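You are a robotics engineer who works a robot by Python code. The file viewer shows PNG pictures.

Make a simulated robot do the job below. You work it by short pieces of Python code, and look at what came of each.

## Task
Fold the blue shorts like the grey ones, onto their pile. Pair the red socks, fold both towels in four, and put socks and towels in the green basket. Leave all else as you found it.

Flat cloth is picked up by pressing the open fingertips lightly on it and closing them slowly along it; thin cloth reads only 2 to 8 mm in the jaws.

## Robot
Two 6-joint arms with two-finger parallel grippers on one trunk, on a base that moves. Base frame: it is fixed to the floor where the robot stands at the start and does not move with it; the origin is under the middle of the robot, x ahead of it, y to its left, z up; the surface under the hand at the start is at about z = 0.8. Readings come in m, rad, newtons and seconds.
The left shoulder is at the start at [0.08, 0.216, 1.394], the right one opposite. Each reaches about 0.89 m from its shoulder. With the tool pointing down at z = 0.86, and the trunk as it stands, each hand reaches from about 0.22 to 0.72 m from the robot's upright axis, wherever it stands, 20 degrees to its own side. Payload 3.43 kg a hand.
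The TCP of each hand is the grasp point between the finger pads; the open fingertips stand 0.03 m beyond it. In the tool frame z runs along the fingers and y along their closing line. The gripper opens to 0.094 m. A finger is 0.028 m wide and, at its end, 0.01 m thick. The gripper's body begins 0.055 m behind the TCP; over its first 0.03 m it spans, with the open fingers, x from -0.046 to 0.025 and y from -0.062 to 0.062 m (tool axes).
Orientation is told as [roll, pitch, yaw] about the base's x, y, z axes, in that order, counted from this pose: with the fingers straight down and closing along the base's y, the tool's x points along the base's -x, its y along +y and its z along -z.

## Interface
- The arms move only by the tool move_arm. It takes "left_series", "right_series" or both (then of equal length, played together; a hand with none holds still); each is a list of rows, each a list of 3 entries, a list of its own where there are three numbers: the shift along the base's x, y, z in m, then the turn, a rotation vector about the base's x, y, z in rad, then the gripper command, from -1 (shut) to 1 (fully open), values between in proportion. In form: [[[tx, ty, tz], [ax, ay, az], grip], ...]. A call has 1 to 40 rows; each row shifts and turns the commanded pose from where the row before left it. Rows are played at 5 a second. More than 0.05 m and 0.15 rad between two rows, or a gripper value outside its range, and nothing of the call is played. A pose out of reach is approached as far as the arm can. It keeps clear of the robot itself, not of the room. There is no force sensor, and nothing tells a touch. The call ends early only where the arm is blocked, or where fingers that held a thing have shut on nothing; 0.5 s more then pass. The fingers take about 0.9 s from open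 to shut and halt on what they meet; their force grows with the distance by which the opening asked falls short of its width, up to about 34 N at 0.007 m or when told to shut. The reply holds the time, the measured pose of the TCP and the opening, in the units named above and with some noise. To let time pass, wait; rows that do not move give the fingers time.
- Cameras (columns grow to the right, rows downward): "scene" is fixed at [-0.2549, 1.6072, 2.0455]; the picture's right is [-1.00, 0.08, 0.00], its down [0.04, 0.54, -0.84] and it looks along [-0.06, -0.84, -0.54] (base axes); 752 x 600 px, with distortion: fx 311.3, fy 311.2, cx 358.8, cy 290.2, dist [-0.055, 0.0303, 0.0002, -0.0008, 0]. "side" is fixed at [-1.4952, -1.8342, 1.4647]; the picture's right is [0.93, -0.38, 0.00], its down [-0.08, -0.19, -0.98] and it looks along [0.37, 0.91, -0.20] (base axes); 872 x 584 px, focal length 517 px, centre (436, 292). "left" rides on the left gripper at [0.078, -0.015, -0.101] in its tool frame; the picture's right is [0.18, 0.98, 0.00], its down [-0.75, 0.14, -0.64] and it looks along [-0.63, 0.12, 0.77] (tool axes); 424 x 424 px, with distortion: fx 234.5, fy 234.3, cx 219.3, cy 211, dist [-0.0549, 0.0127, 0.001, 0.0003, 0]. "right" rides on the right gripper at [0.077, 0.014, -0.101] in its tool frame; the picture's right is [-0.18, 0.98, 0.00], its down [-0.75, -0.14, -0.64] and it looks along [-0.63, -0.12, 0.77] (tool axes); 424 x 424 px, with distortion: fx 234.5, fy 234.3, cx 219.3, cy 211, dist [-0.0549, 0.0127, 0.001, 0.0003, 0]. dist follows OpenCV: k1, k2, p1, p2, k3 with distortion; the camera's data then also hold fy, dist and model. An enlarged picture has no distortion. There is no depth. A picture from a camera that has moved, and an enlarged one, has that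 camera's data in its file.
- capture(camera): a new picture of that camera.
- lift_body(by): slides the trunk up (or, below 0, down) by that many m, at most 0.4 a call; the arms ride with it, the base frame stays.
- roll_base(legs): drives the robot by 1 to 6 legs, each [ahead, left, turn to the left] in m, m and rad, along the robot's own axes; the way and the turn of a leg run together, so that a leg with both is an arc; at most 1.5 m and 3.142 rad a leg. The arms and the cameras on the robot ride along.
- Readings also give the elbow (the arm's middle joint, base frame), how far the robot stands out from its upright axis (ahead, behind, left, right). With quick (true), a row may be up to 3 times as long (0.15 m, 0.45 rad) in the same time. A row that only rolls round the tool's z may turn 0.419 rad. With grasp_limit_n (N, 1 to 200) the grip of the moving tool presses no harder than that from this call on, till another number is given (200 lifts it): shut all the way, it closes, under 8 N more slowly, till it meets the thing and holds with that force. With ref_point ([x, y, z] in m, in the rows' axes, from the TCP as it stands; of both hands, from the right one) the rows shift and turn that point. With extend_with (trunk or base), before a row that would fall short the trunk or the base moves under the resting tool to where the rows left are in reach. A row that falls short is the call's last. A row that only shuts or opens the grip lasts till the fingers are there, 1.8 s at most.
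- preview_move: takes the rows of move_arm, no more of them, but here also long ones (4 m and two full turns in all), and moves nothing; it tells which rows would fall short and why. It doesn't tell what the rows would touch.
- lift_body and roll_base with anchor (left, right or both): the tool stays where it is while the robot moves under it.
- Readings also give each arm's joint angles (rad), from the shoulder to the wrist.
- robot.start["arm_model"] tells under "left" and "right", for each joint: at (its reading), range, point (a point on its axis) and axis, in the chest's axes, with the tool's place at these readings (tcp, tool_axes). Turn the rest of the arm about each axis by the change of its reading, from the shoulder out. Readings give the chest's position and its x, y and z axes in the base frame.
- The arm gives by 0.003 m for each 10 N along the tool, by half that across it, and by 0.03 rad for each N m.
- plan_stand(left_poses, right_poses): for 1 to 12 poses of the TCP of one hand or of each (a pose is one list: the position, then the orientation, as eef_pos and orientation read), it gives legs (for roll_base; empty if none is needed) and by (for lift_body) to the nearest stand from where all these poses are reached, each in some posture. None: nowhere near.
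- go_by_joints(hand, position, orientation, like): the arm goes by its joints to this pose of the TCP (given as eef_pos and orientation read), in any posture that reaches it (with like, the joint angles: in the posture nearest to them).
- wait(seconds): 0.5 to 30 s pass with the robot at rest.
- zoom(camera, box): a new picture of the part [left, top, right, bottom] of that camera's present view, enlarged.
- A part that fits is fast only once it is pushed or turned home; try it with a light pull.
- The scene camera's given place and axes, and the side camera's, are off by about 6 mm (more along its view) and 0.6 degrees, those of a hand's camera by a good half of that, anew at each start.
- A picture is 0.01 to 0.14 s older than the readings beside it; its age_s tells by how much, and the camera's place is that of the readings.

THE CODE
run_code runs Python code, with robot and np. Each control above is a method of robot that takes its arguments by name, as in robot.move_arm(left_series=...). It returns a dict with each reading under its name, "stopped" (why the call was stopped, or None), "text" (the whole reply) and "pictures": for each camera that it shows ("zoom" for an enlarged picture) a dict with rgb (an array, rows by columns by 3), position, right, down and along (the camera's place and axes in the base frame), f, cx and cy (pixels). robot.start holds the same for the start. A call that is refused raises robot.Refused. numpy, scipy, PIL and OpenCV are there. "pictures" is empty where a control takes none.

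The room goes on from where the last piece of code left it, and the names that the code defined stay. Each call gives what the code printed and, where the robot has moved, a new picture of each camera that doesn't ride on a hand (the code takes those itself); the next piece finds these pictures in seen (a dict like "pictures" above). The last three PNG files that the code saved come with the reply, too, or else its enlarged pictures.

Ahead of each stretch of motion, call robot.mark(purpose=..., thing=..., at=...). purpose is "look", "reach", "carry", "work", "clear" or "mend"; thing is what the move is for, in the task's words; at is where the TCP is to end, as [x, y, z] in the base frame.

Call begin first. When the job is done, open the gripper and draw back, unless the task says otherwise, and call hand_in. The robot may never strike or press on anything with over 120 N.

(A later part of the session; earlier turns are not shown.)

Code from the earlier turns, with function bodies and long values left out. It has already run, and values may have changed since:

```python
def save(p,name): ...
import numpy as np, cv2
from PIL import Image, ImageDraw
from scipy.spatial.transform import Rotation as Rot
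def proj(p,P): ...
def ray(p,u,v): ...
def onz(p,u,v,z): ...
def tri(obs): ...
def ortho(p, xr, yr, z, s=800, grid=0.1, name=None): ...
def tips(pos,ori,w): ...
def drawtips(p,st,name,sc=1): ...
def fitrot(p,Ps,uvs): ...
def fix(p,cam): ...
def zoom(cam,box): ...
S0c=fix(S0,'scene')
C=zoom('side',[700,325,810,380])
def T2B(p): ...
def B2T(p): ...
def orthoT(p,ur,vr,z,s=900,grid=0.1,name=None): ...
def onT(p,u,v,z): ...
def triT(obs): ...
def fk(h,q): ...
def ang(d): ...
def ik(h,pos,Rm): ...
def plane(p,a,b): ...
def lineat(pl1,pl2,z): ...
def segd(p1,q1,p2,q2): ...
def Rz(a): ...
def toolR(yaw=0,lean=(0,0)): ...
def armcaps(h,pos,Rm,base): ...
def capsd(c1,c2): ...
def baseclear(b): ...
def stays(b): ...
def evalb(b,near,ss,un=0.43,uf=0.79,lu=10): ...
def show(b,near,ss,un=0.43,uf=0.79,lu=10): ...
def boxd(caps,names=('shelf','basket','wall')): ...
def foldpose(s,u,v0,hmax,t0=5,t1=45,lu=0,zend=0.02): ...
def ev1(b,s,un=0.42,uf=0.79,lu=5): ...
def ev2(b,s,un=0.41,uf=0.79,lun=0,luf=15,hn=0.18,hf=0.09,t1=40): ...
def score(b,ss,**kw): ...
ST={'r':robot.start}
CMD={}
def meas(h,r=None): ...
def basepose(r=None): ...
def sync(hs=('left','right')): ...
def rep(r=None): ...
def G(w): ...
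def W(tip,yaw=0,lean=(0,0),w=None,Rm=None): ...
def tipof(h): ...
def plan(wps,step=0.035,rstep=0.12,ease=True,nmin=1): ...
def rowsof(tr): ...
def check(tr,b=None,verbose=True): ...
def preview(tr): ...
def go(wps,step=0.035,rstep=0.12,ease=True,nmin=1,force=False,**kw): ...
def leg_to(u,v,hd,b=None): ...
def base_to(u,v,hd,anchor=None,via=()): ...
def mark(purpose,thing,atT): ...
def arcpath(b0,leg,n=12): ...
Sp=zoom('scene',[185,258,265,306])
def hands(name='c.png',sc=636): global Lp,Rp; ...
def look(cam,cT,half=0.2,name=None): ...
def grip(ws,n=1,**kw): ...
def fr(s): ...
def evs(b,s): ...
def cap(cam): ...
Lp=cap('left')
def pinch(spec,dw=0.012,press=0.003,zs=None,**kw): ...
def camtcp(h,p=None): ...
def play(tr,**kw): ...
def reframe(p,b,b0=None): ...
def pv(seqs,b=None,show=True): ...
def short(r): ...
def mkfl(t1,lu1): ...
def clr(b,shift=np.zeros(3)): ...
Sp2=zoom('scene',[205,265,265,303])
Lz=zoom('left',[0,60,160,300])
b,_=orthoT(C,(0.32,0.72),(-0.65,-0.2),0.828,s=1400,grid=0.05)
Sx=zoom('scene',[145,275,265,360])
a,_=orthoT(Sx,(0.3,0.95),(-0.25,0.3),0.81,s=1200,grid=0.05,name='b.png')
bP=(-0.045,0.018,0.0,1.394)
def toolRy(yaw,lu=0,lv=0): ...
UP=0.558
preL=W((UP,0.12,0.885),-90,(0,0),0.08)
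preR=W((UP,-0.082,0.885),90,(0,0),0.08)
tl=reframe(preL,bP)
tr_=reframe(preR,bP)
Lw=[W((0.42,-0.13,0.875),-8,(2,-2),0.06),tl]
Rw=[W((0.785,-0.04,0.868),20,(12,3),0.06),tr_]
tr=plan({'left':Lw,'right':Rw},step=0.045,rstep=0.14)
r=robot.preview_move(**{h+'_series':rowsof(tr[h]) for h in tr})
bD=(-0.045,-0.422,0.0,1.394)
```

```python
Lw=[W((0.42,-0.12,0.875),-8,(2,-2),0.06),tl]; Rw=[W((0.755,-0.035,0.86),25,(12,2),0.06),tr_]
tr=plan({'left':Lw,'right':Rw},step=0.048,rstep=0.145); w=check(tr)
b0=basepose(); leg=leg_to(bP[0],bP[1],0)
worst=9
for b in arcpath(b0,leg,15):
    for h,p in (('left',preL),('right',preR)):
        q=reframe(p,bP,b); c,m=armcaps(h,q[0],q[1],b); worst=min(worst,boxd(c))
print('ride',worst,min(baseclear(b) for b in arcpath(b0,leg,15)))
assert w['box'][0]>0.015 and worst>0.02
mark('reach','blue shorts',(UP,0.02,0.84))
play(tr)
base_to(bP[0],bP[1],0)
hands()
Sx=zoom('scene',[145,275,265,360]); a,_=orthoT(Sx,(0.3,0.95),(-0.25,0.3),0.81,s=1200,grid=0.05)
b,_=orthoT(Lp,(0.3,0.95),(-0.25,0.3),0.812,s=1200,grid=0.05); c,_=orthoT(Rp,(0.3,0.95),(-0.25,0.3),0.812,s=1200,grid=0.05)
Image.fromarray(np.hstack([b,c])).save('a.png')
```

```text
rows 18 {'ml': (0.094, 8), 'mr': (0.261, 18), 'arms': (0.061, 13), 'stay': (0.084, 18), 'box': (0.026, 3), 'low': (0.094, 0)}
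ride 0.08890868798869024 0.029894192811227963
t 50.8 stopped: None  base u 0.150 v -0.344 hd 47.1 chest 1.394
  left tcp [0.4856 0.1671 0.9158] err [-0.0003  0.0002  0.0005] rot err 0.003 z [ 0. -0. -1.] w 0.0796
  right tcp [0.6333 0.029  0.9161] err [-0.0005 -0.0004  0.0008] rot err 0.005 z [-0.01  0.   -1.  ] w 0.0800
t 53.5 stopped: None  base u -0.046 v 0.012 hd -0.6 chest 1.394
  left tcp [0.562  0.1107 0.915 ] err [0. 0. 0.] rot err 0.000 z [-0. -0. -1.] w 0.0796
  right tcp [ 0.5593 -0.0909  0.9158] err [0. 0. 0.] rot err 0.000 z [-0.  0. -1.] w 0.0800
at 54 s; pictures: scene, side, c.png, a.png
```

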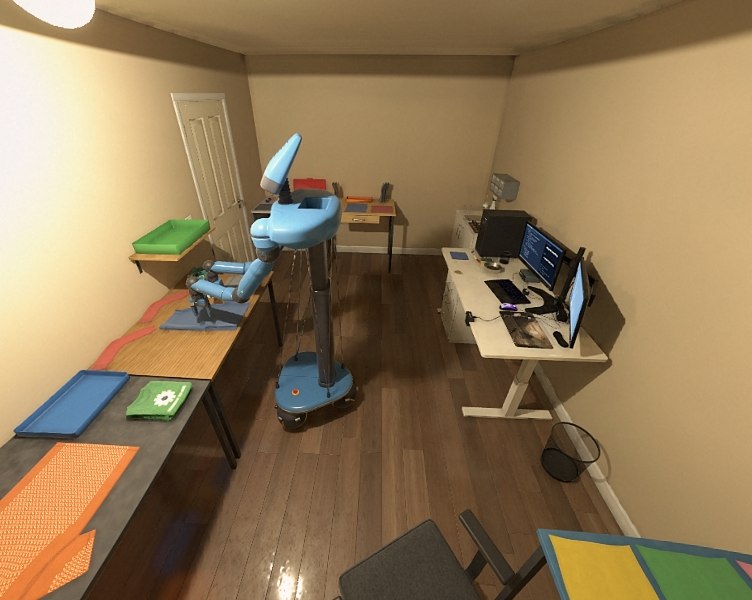

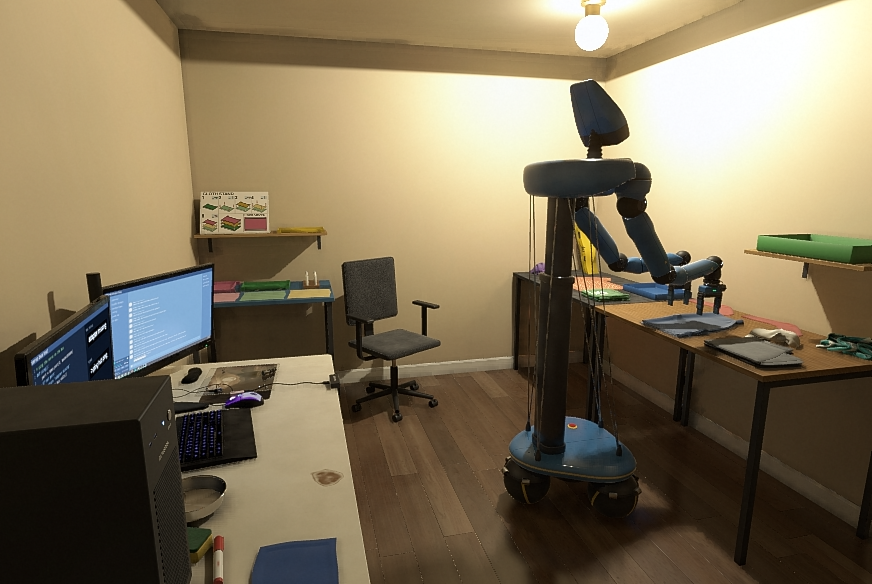

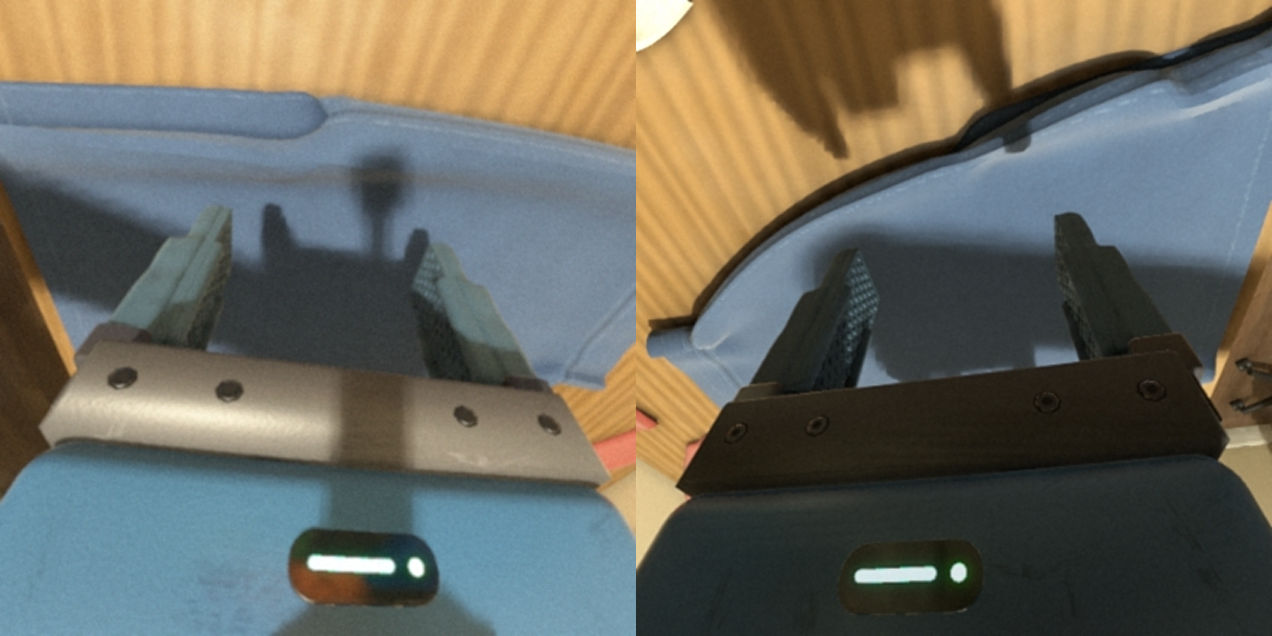

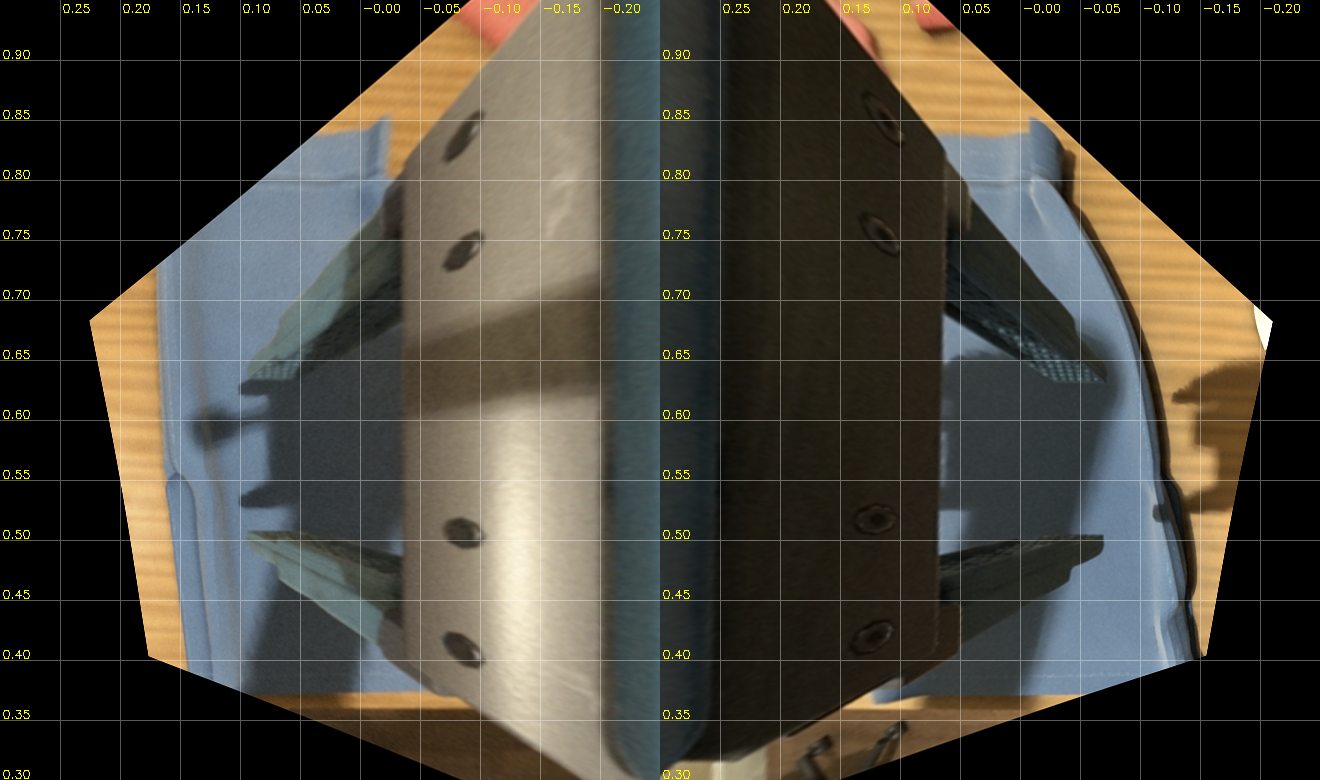

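```python
UP=0.557
go({'left':[W((UP,0.124,0.83),-90),W((UP,0.124,0.805),-90)],'right':[W((UP,-0.082,0.83),90),W((UP,-0.082,0.805),90)]},step=[0.03,0.012])
hands()
```

```text
rows 5 {'ml': (0.267, 0), 'mr': (0.268, 0), 'arms': (0.102, 0), 'stay': (0.084, 5), 'box': (0.135, 0), 'low': (0.075, 5)}
t 55.0 stopped: None  base u -0.041 v 0.014 hd -0.4 chest 1.394
  left tcp [0.5566 0.1226 0.8361] err [-0.0004 -0.0014  0.0011] rot err 0.004 z [-0.  0. -1.] w 0.0796
  right tcp [ 0.5563 -0.0836  0.8358] err [-0.0007 -0.0016  0.0008] rot err 0.004 z [ 0.  0. -1.] w 0.0796
at 55 s; pictures: scene, side, c.png
```

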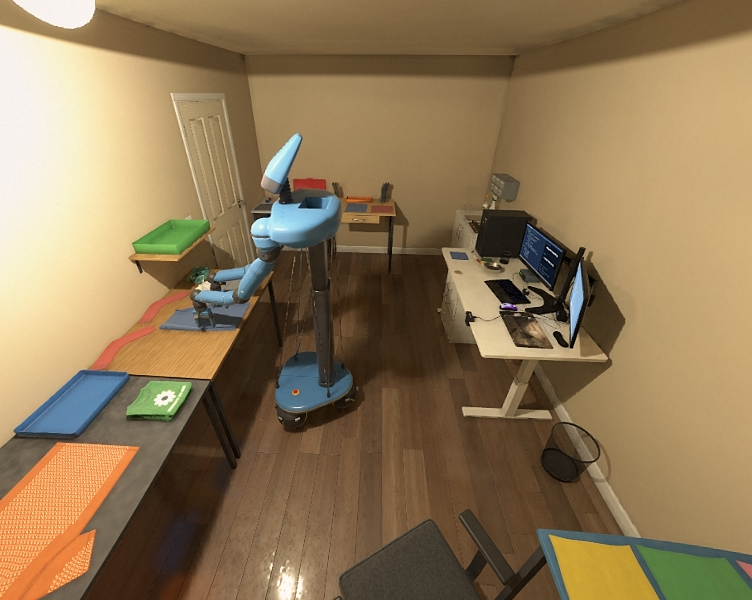

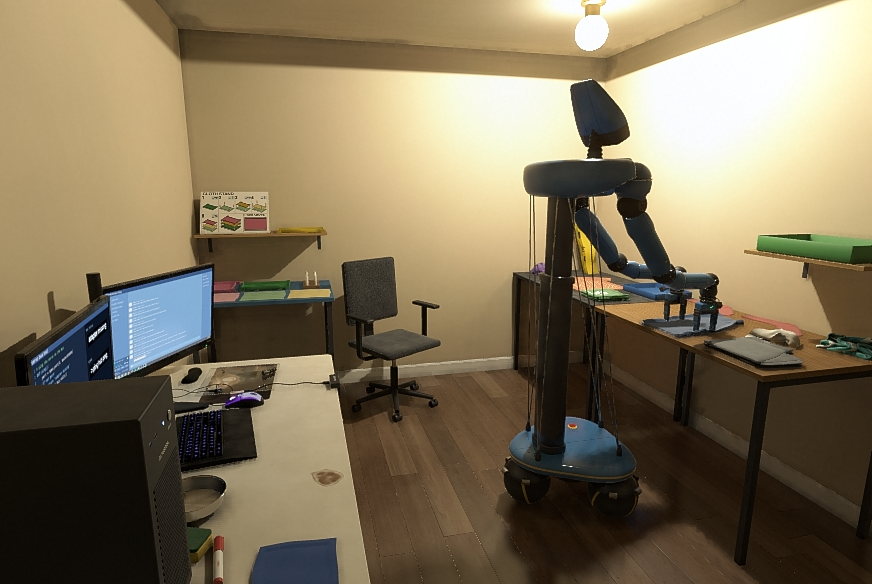

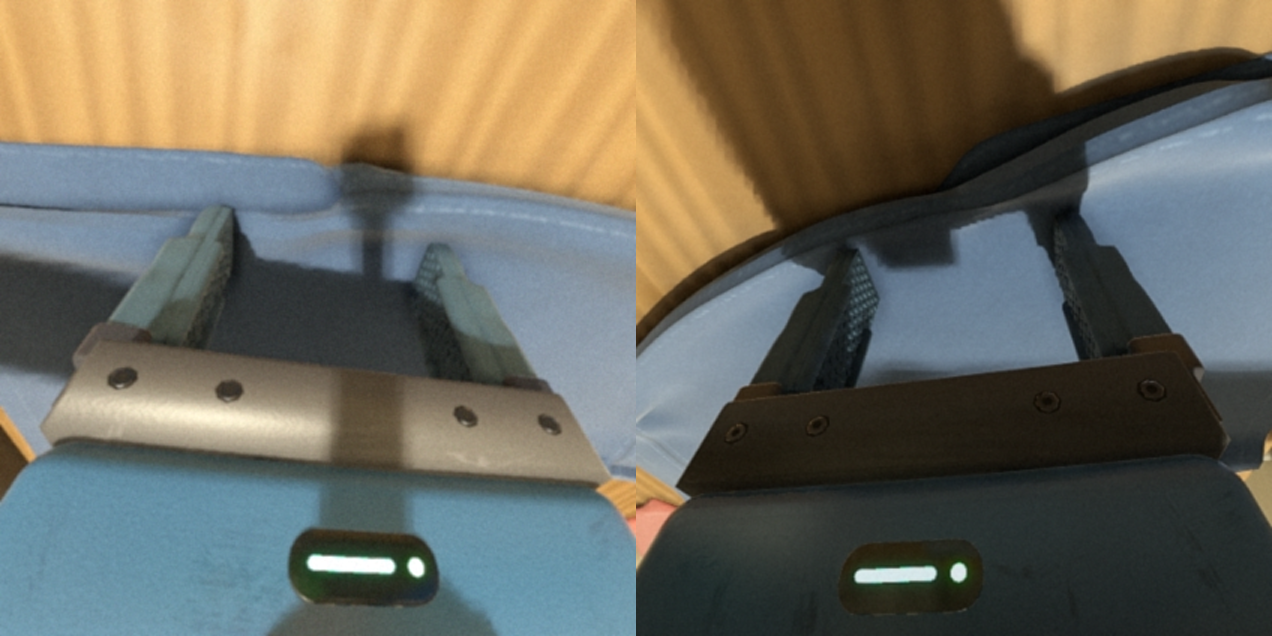

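```python
for h in ('left','right'):
    pass
def pinch(spec,dw=0.012,dz0=0.0,**kw):
    tgt={h:(tipof(h).copy()+np.array([0,0,dz0]),CMD[h][1],CMD[h][2]) for h in spec}
    for attempt in range(4):
        wn={h:(tgt[h][2] if attempt==0 else ST['r'][h+'_grip_width']) for h in spec}
        n=max(1,int(np.ceil(max(wn.values())/dw))); tr={}
        for h,(sh,zf) in spec.items():
            t0,Rm,w0=tgt[h]; seq=[CMD[h]]
            for k in range(0 if (dz0 and attempt==0) else 1,n+1):
                w=wn[h]*(1-k/n); t=t0+np.array(sh)*(w0-max(w,0.008))
                if zf is not None: t[2]=t0[2]+(zf-t0[2])*(w0-w)/w0
                seq.append((t-0.03*Rm[:,2],Rm,w))
            seq.append(seq[-1]); tr[h]=seq
        r=play(tr,**kw)
        if not r['stopped']: return r
        if 'left the tool' not in r['stopped']: return r
    return r
pinch({'left':((0,0,0),0.803),'right':((0,0,0),0.803)},dz0=-0.002)
hands(); look('scene',(0.58,0.03,0.83),0.35,'a.png'); look('side',(0.58,0.0,0.83),0.3,'b.png');
```

```text
t 64.4 stopped: None  base u -0.041 v 0.014 hd -0.4 chest 1.394
  left tcp [0.5568 0.1221 0.8348] err [-0.0002 -0.0019  0.0018] rot err 0.001 z [ 0.  0. -1.] w 0.0036
  right tcp [ 0.5575 -0.0829  0.8366] err [ 0.0005 -0.0009  0.0036] rot err 0.007 z [ 0.    0.01 -1.  ] w 0.0068
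at 64 s; pictures: scene, side, c.png, a.png, b.png
```

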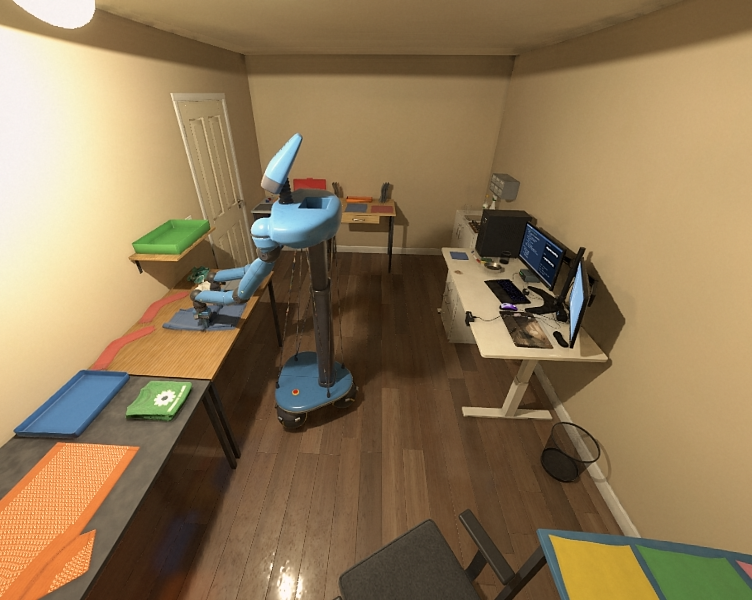

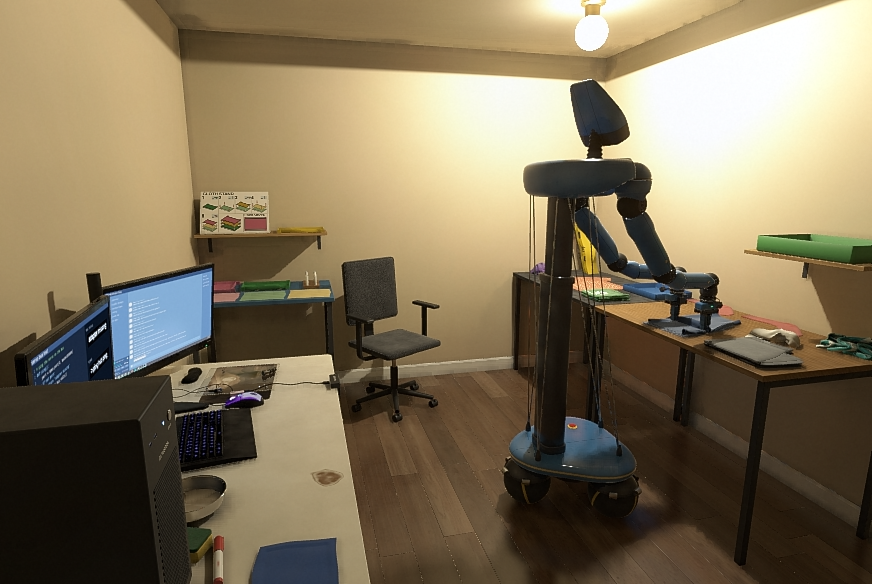

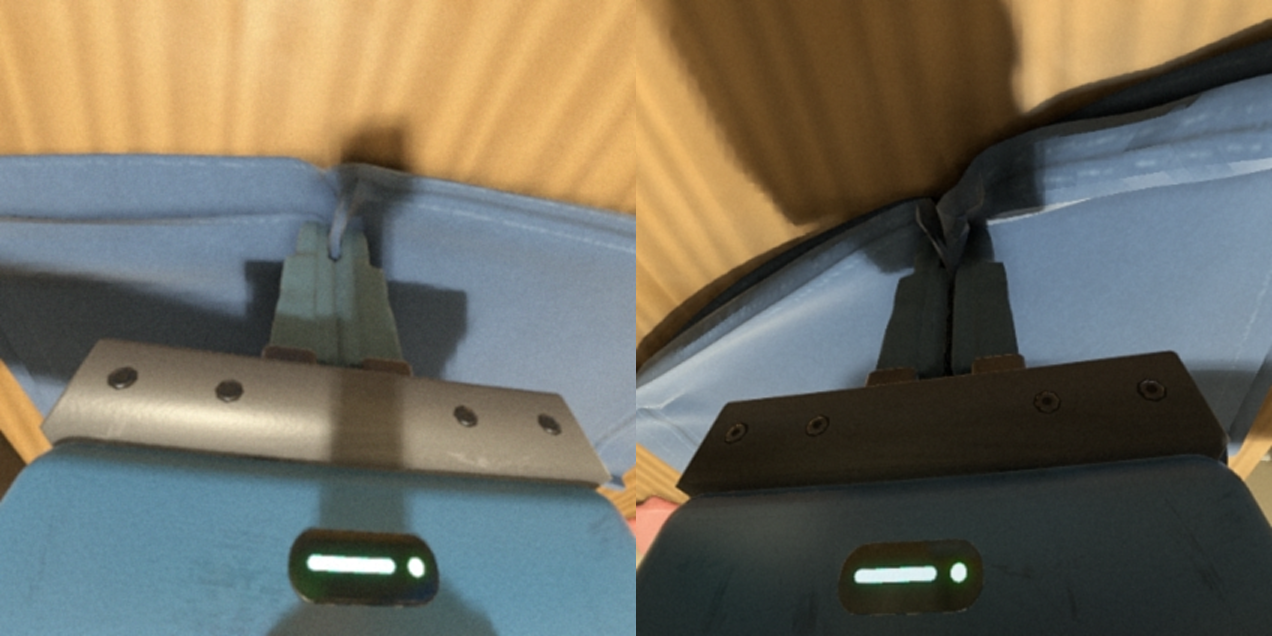

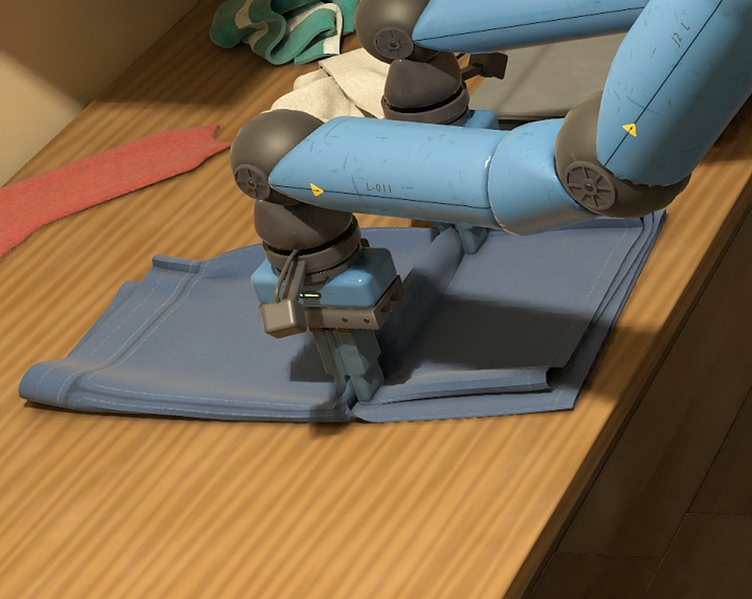

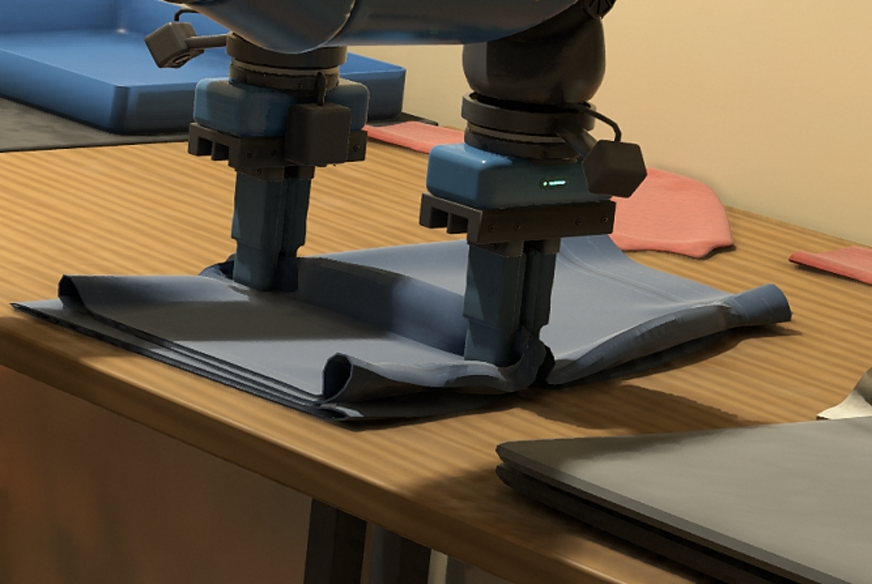

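```python
mark('mend','blue shorts',(UP,0.02,0.84))
tr={h:[CMD[h]]+[(CMD[h][0],CMD[h][1],w) for w in (0.02,0.035,0.05,0.065,0.08,0.08)] for h in ('left','right')}
play(tr)
hands(); look('scene',(0.58,0.03,0.83),0.35,'a.png'); look('side',(0.58,0.0,0.83),0.3,'b.png');
```

```text
t 72.0 stopped: None  base u -0.041 v 0.014 hd -0.4 chest 1.394
  left tcp [0.5558 0.1228 0.8346] err [-0.0012 -0.0012  0.0016] rot err 0.003 z [-0. -0. -1.] w 0.0800
  right tcp [ 0.5569 -0.0832  0.8347] err [-0.0001 -0.0012  0.0017] rot err 0.004 z [ 0.  0. -1.] w 0.0796
at 72 s; pictures: scene, side, c.png, a.png, b.png
```

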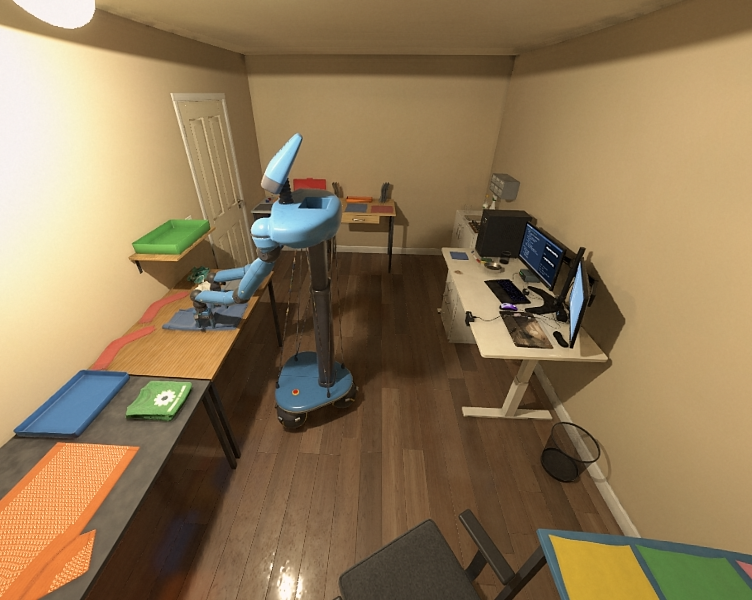

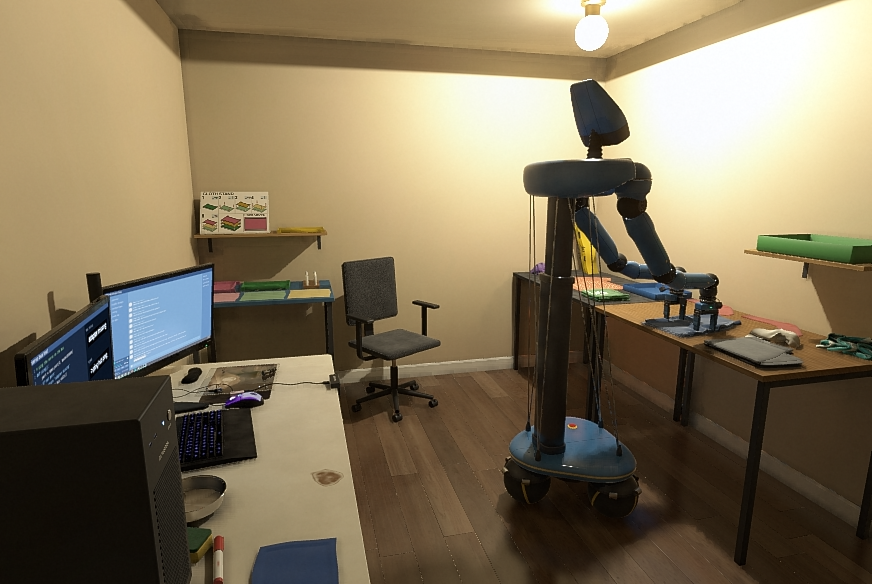

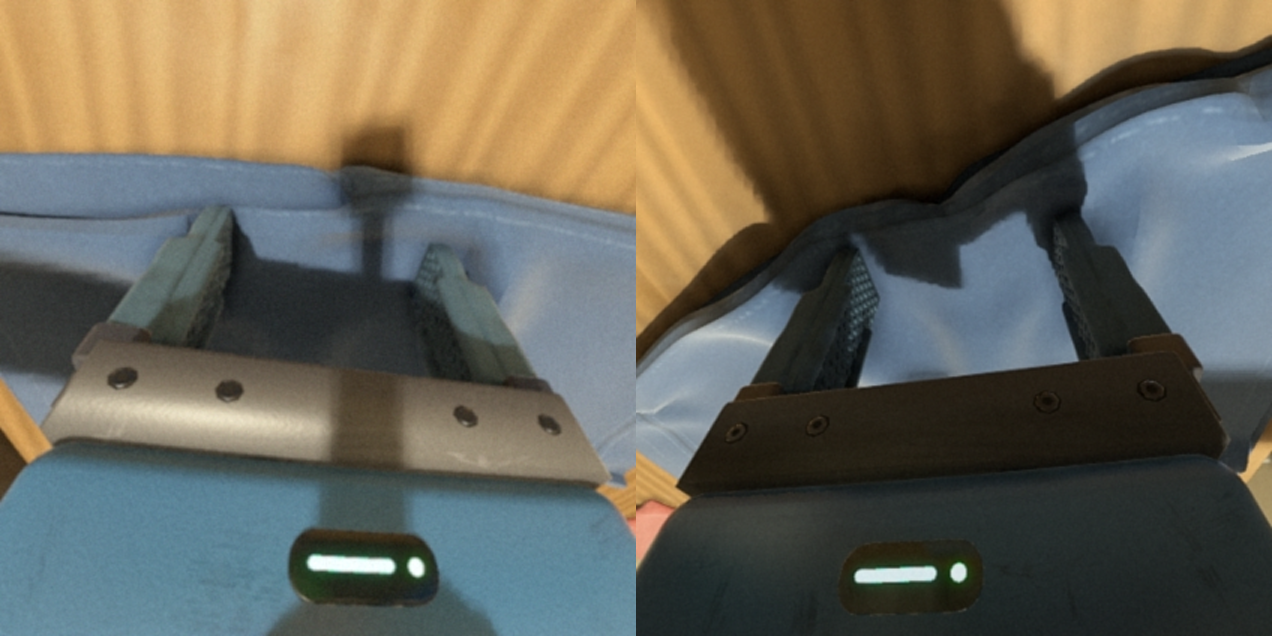

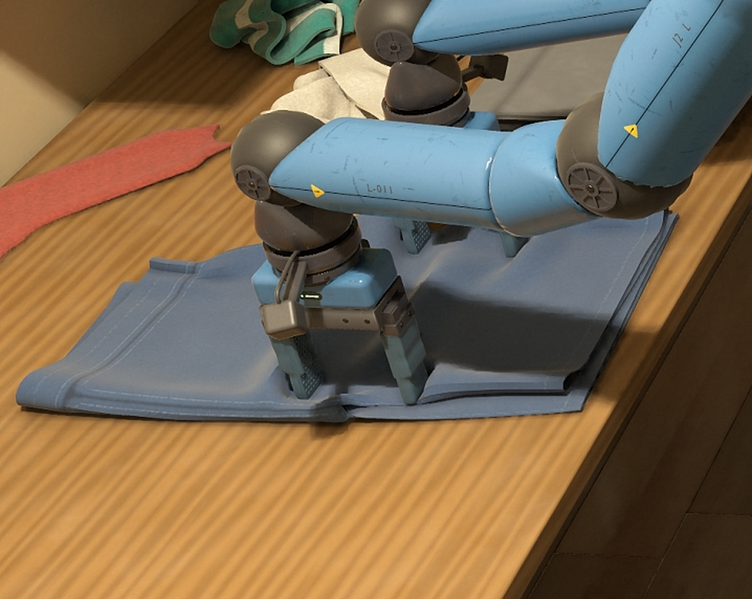

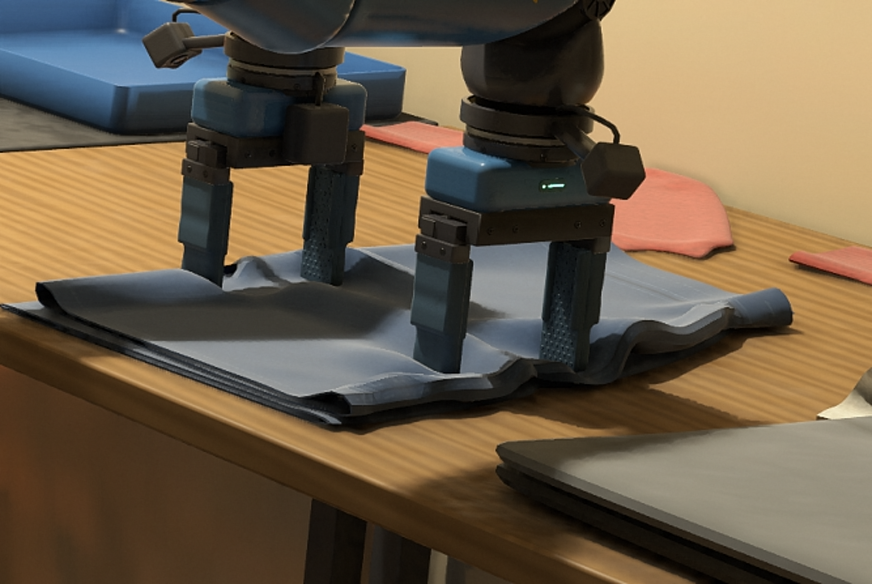

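```python
def ev(b,l_,r_):
    c1,m1=armcaps('left',l_[0],l_[1],b); c2,m2=armcaps('right',r_[0],r_[1],b)
    return np.round([m1,m2]+([capsd(c1,c2),capsd(c1,stays(b)),capsd(c2,stays(b)),boxd(c1),boxd(c2),boxd(c1[:4]+c1[5:],('table',))] if c1 and c2 else []),3)
def pair(u,z,l,dv=0,sp=5,w=None,vl=0.14,vr=0.012):
    return W((u,vl+dv,z),-90,(l,-sp),w),W((u,vr+dv,z),90,(l,sp),w)
for b in ((0.18,0.076,0,1.31),(0.18,0.076,0,1.34),(0.17,0.076,0,1.31)):
    print(b,baseclear(b))
    for p in ((0.81,0.87,0),(0.81,0.803,-5),(0.78,0.9,15),(0.74,1.0,45),(0.72,1.1,65)):
        print('  ',p,ev(b,*pair(*p)))
for b in ((-0.03,-0.364,0,1.45),(-0.06,-0.364,0,1.42)):
    print(b)
    ps=((0.56,1.28,70),(0.48,1.19,60),(0.40,1.09,45),(0.45,1.0,30),(0.54,0.93,20),(0.6,0.85,10))
    for p in ps: print('  ',p,ev(b,*pair(*p,dv=-0.44)))
    r=pv({'left':[pair(*p,dv=-0.44)[0] for p in ps],'right':[pair(*p,dv=-0.44)[1] for p in ps]},b)
```

```text
(0.18, 0.076, 0, 1.31) 0.02499999999999997
   (0.81, 0.87, 0) [0.16  0.16  0.047 0.202 0.084 0.17  0.028 0.14 ]
   (0.81, 0.803, -5) [0.301 0.301 0.047 0.204 0.084 0.161 0.068 0.07 ]
   (0.78, 0.9, 15) [0.179 0.179 0.046 0.18  0.083 0.182 0.021 0.135]
   (0.74, 1.0, 45) [0.346 0.346 0.043 0.126 0.072 0.181 0.068 0.097]
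   (0.72, 1.1, 65) [0.117 0.117 0.04  0.116 0.052 0.193 0.08  0.093]
(0.18, 0.076, 0, 1.34) 0.02499999999999997
   (0.81, 0.87, 0) [0.243 0.243 0.047 0.202 0.084 0.17  0.023 0.14 ]
   (0.81, 0.803, -5) [0.194 0.194 0.047 0.204 0.084 0.161 0.055 0.07 ]
   (0.78, 0.9, 15) [0.261 0.261 0.046 0.177 0.083 0.182 0.021 0.156]
   (0.74, 1.0, 45) [0.39  0.39  0.043 0.126 0.061 0.181 0.068 0.123]
   (0.72, 1.1, 65) [0.157 0.157 0.04  0.122 0.042 0.193 0.08  0.122]
(0.17, 0.076, 0, 1.31) 0.03499999999999993
   (0.81, 0.87, 0) [0.185 0.185 0.047 0.203 0.084 0.17  0.027 0.14 ]
   (0.81, 0.803, -5) [0.23  0.23  0.047 0.205 0.084 0.161 0.063 0.07 ]
   (0.78, 0.9, 15) [0.195 0.195 0.046 0.184 0.084 0.182 0.021 0.139]
   (0.74, 1.0, 45) [0.376 0.376 0.043 0.128 0.076 0.181 0.068 0.099]
   (0.72, 1.1, 65) [0.144 0.144 0.04  0.117 0.057 0.193 0.08  0.095]
(-0.03, -0.364, 0, 1.45)
   (0.56, 1.28, 70) [0.214 0.214 0.039 0.139 0.08  0.184 0.184 0.296]
   (0.48, 1.19, 60) [0.107 0.107 0.041 0.132 0.041 0.251 0.251 0.331]
   (0.4, 1.09, 45) [0.104 0.104 0.043 0.143 0.054 0.334 0.334 0.304]
   (0.45, 1.0, 30) [0.444 0.444 0.045 0.139 0.04  0.275 0.275 0.236]
   (0.54, 0.93, 20) [0.535 0.535 0.046 0.15  0.082 0.189 0.189 0.18 ]
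   (0.6, 0.85, 10) [0.329 0.329 0.047 0.198 0.084 0.147 0.147 0.112]
every row is in reach
(-0.06, -0.364, 0, 1.42)
   (0.56, 1.28, 70) [0.283 0.283 0.039 0.161 0.082 0.184 0.184 0.28 ]
   (0.48, 1.19, 60) [0.144 0.144 0.041 0.126 0.061 0.251 0.251 0.305]
   (0.4, 1.09, 45) [0.11  0.11  0.043 0.141 0.039 0.334 0.334 0.304]
   (0.45, 1.0, 30) [0.376 0.376 0.045 0.132 0.052 0.275 0.275 0.236]
   (0.54, 0.93, 20) [0.479 0.479 0.046 0.165 0.083 0.189 0.189 0.18 ]
   (0.6, 0.85, 10) [0.266 0.266 0.047 0.203 0.084 0.147 0.147 0.112]
every row is in reach
at 72 s; pictures: scene, side
```

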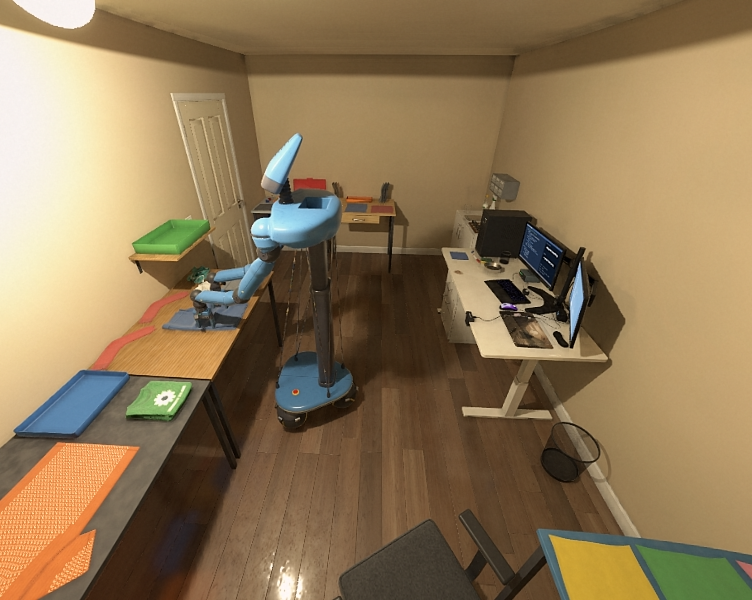

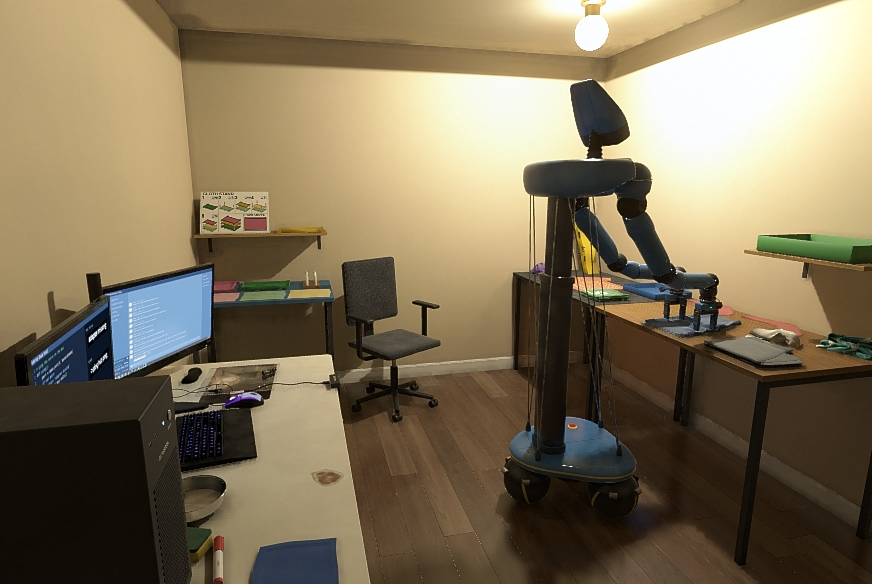

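```python
bW=(0.175,0.076,0,1.334)
pl,pr=pair(0.79,0.862,0,w=0.07)
tl=reframe(pl,bW); tr_=reframe(pr,bW)
mark('reach','blue shorts',(0.81,0.076,0.835))
go({'left':[W(tipof('left')+[0,0,0.04],-90),tl],'right':[W(tipof('right')+[0,0,0.04],90),tr_]},step=0.04)
def lift(by,anchor=None):
    r=robot.lift_body(by=float(by),**({'anchor':anchor} if anchor else {})); ST['r']=r
    if r['stopped']: print(r['text'])
    sync(); rep(); return r
lift(-0.06)
base_to(bW[0],bW[1],0)
hands()
b,_=orthoT(Lp,(0.6,0.95),(-0.12,0.26),0.81,s=1700,grid=0.02); c,_=orthoT(Rp,(0.6,0.95),(-0.12,0.26),0.81,s=1700,grid=0.02)
Image.fromarray(np.hstack([b,c])).save('a.png')
look('scene',(0.68,0.03,0.83),0.35,'b.png');
```

```text
rows 5 {'ml': (0.213, 5), 'mr': (0.213, 5), 'arms': (0.047, 5), 'stay': (0.084, 5), 'box': (0.118, 5), 'low': (0.073, 0)}
t 73.5 stopped: None  base u -0.041 v 0.014 hd -0.4 chest 1.394
  left tcp [0.5745 0.0748 0.9531] err [-0.0005 -0.0016  0.0009] rot err 0.003 z [ 0.   -0.09 -1.  ] w 0.0704
  right tcp [ 0.5732 -0.058   0.9522] err [-0.0007 -0.0012  0.    ] rot err 0.006 z [ 0.    0.09 -1.  ] w 0.0712
t 74.8 stopped: None  base u -0.041 v 0.014 hd -0.4 chest 1.334
  left tcp [0.5741 0.0748 0.8931] err [0. 0. 0.] rot err 0.000 z [ 0.   -0.09 -1.  ] w 0.0704
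  right tcp [ 0.5742 -0.0584  0.8929] err [0. 0. 0.] rot err 0.000 z [ 0.    0.09 -1.  ] w 0.0712
t 77.4 stopped: None  base u 0.174 v 0.078 hd -0.1 chest 1.334
  left tcp [0.7938 0.1396 0.8917] err [0. 0. 0.] rot err 0.000 z [ 0.   -0.09 -1.  ] w 0.0704
  right tcp [0.7938 0.0057 0.8913] err [0. 0. 0.] rot err 0.000 z [-0.    0.09 -1.  ] w 0.0712
at 77 s; pictures: scene, side, c.png, a.png, b.png
```

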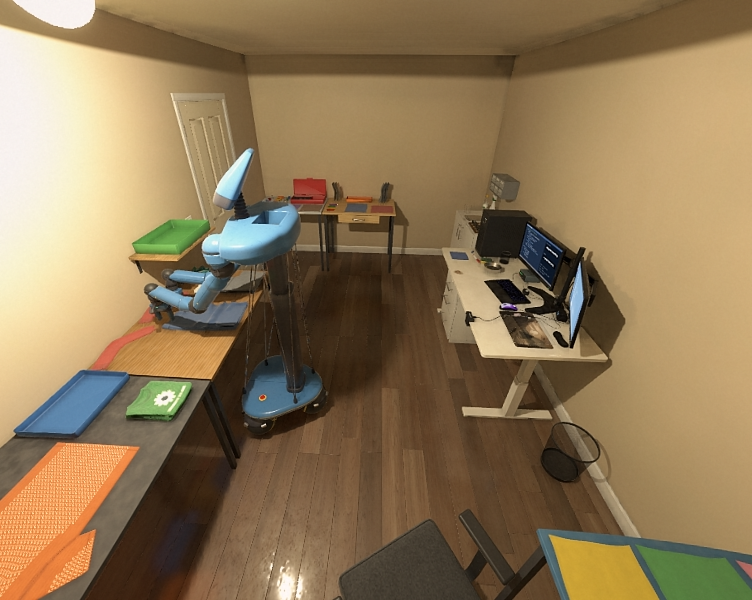

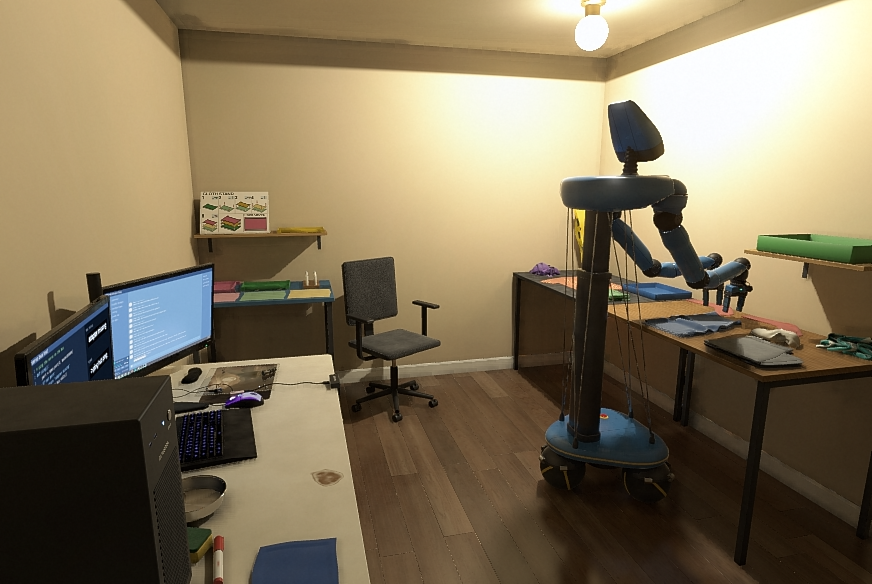

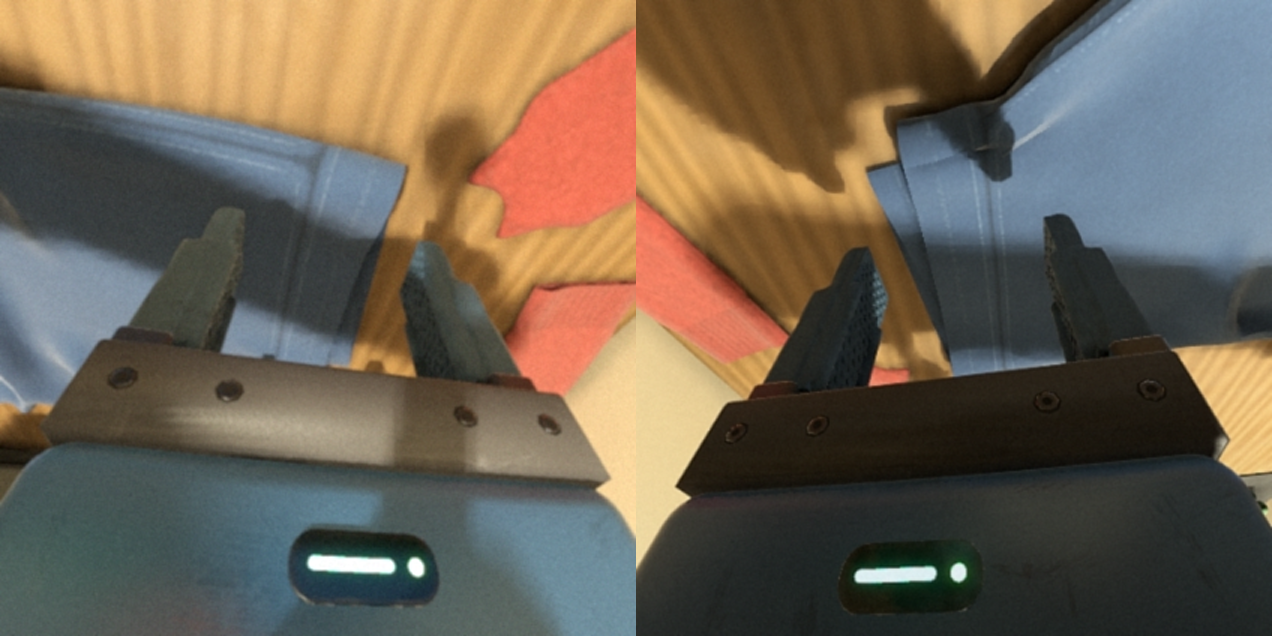

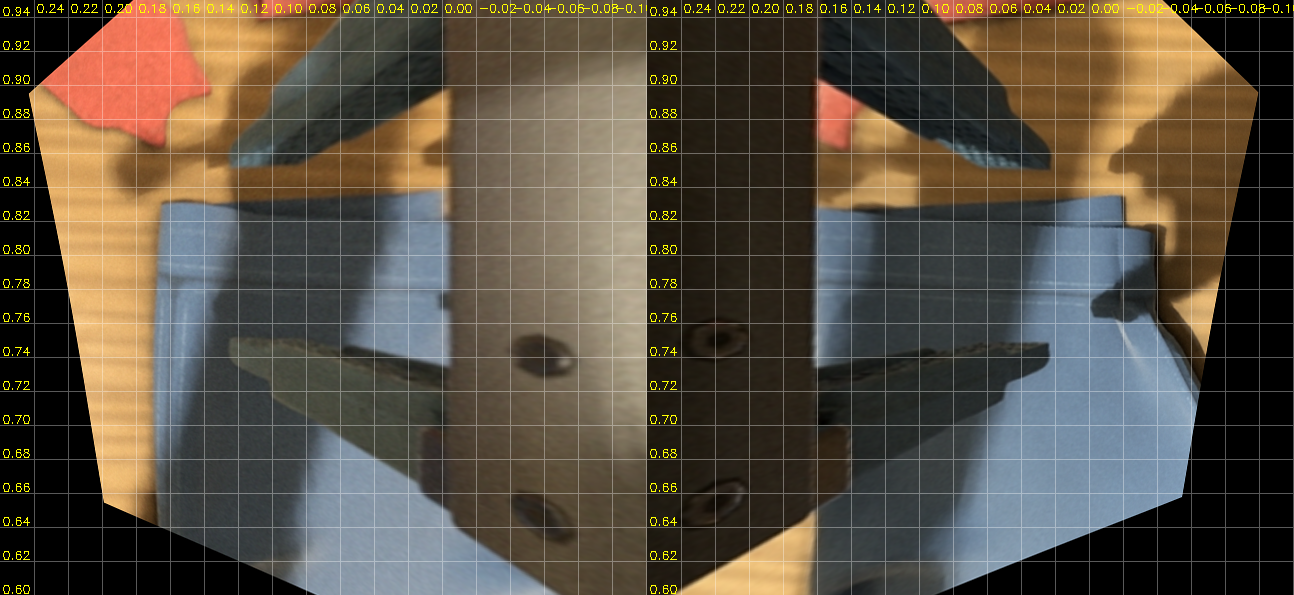

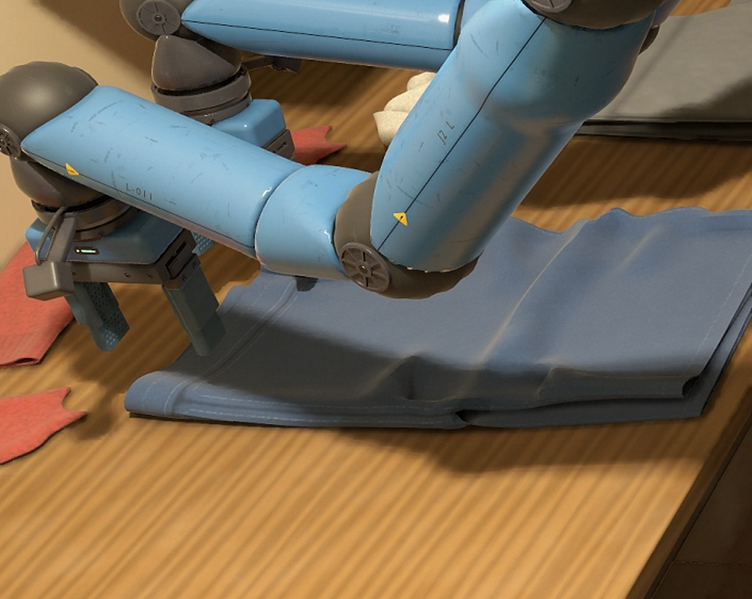

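```python
def pinch2(spec,dw=0.012,wend=0.012,**kw):
    """spec[h]=waypoint at the end of closing; interpolates from the present command, linear in the opening"""
    st0={h:CMD[h] for h in spec}
    for attempt in range(4):
        wn={h:(st0[h][2] if attempt==0 else ST['r'][h+'_grip_width']) for h in spec}
        n=max(1,int(np.ceil(max(wn.values())/dw))); tr={}
        for h,e in spec.items():
            p0,Ra,w0=st0[h]; seq=[CMD[h]]; ta=p0+0.03*Ra[:,2]; tb=e[0]+0.03*e[1][:,2]
            rv=Rot.from_matrix(e[1]@Ra.T).as_rotvec()
            for k in range(1,n+1):
                w=wn[h]*(1-k/n); f=min(1,(w0-w)/(w0-wend)); fl_=min(1,max(0,(w0-(w+0.5*wn[h]/n))/(w0-wend))) if k<n else 1
                Rm=Rot.from_rotvec(rv*fl_).as_matrix()@Ra; t=ta+(tb-ta)*fl_
                seq.append((t-0.03*Rm[:,2],Rm,w))
            seq.append(seq[-1]); tr[h]=seq
        r=play(tr,**kw)
        if not r['stopped'] or 'left the tool' not in r['stopped']: return r
    return r
l1=W((0.802,0.145,0.8008),-90,(-3.5,-3),0.07); r1=W((0.807,0.022,0.8008),90,(-3.5,3),0.07)
l2=W((0.779,0.145,0.8005),-90,(-8,-3)); r2=W((0.789,0.022,0.8005),90,(-8,3))
print(ev(basepose(),l1,r1),ev(basepose(),l2,r2))
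r=pv({'left':[l1,l2],'right':[r1,r2]})
if not short(r):
    go({'left':[W((0.802,0.145,0.825),-90,(-3.5,-3),0.07),l1],'right':[W((0.807,0.022,0.825),90,(-3.5,3),0.07),r1]},step=[0.025,0.012])
    hands(); look('side',(0.78,0.05,0.83),0.2,'b.png')
```

```text
[0.263 0.205 0.034 0.203 0.084 0.171 0.066 0.069] [0.287 0.194 0.034 0.203 0.084 0.186 0.066 0.064]
every row is in reach
rows 5 {'ml': (0.228, 0), 'mr': (0.205, 5), 'arms': (0.034, 3), 'stay': (0.084, 5), 'box': (0.029, 0), 'low': (0.069, 5)}
t 78.8 stopped: None  base u 0.174 v 0.078 hd -0.2 chest 1.334
  left tcp [0.8017 0.1461 0.8328] err [-0.0021 -0.0005  0.0021] rot err 0.001 z [-0.06 -0.05 -1.  ] w 0.0704
  right tcp [0.8067 0.0198 0.8328] err [-0.0022 -0.0006  0.0021] rot err 0.005 z [-0.06  0.05 -1.  ] w 0.0712
at 79 s; pictures: scene, side, c.png, b.png
```

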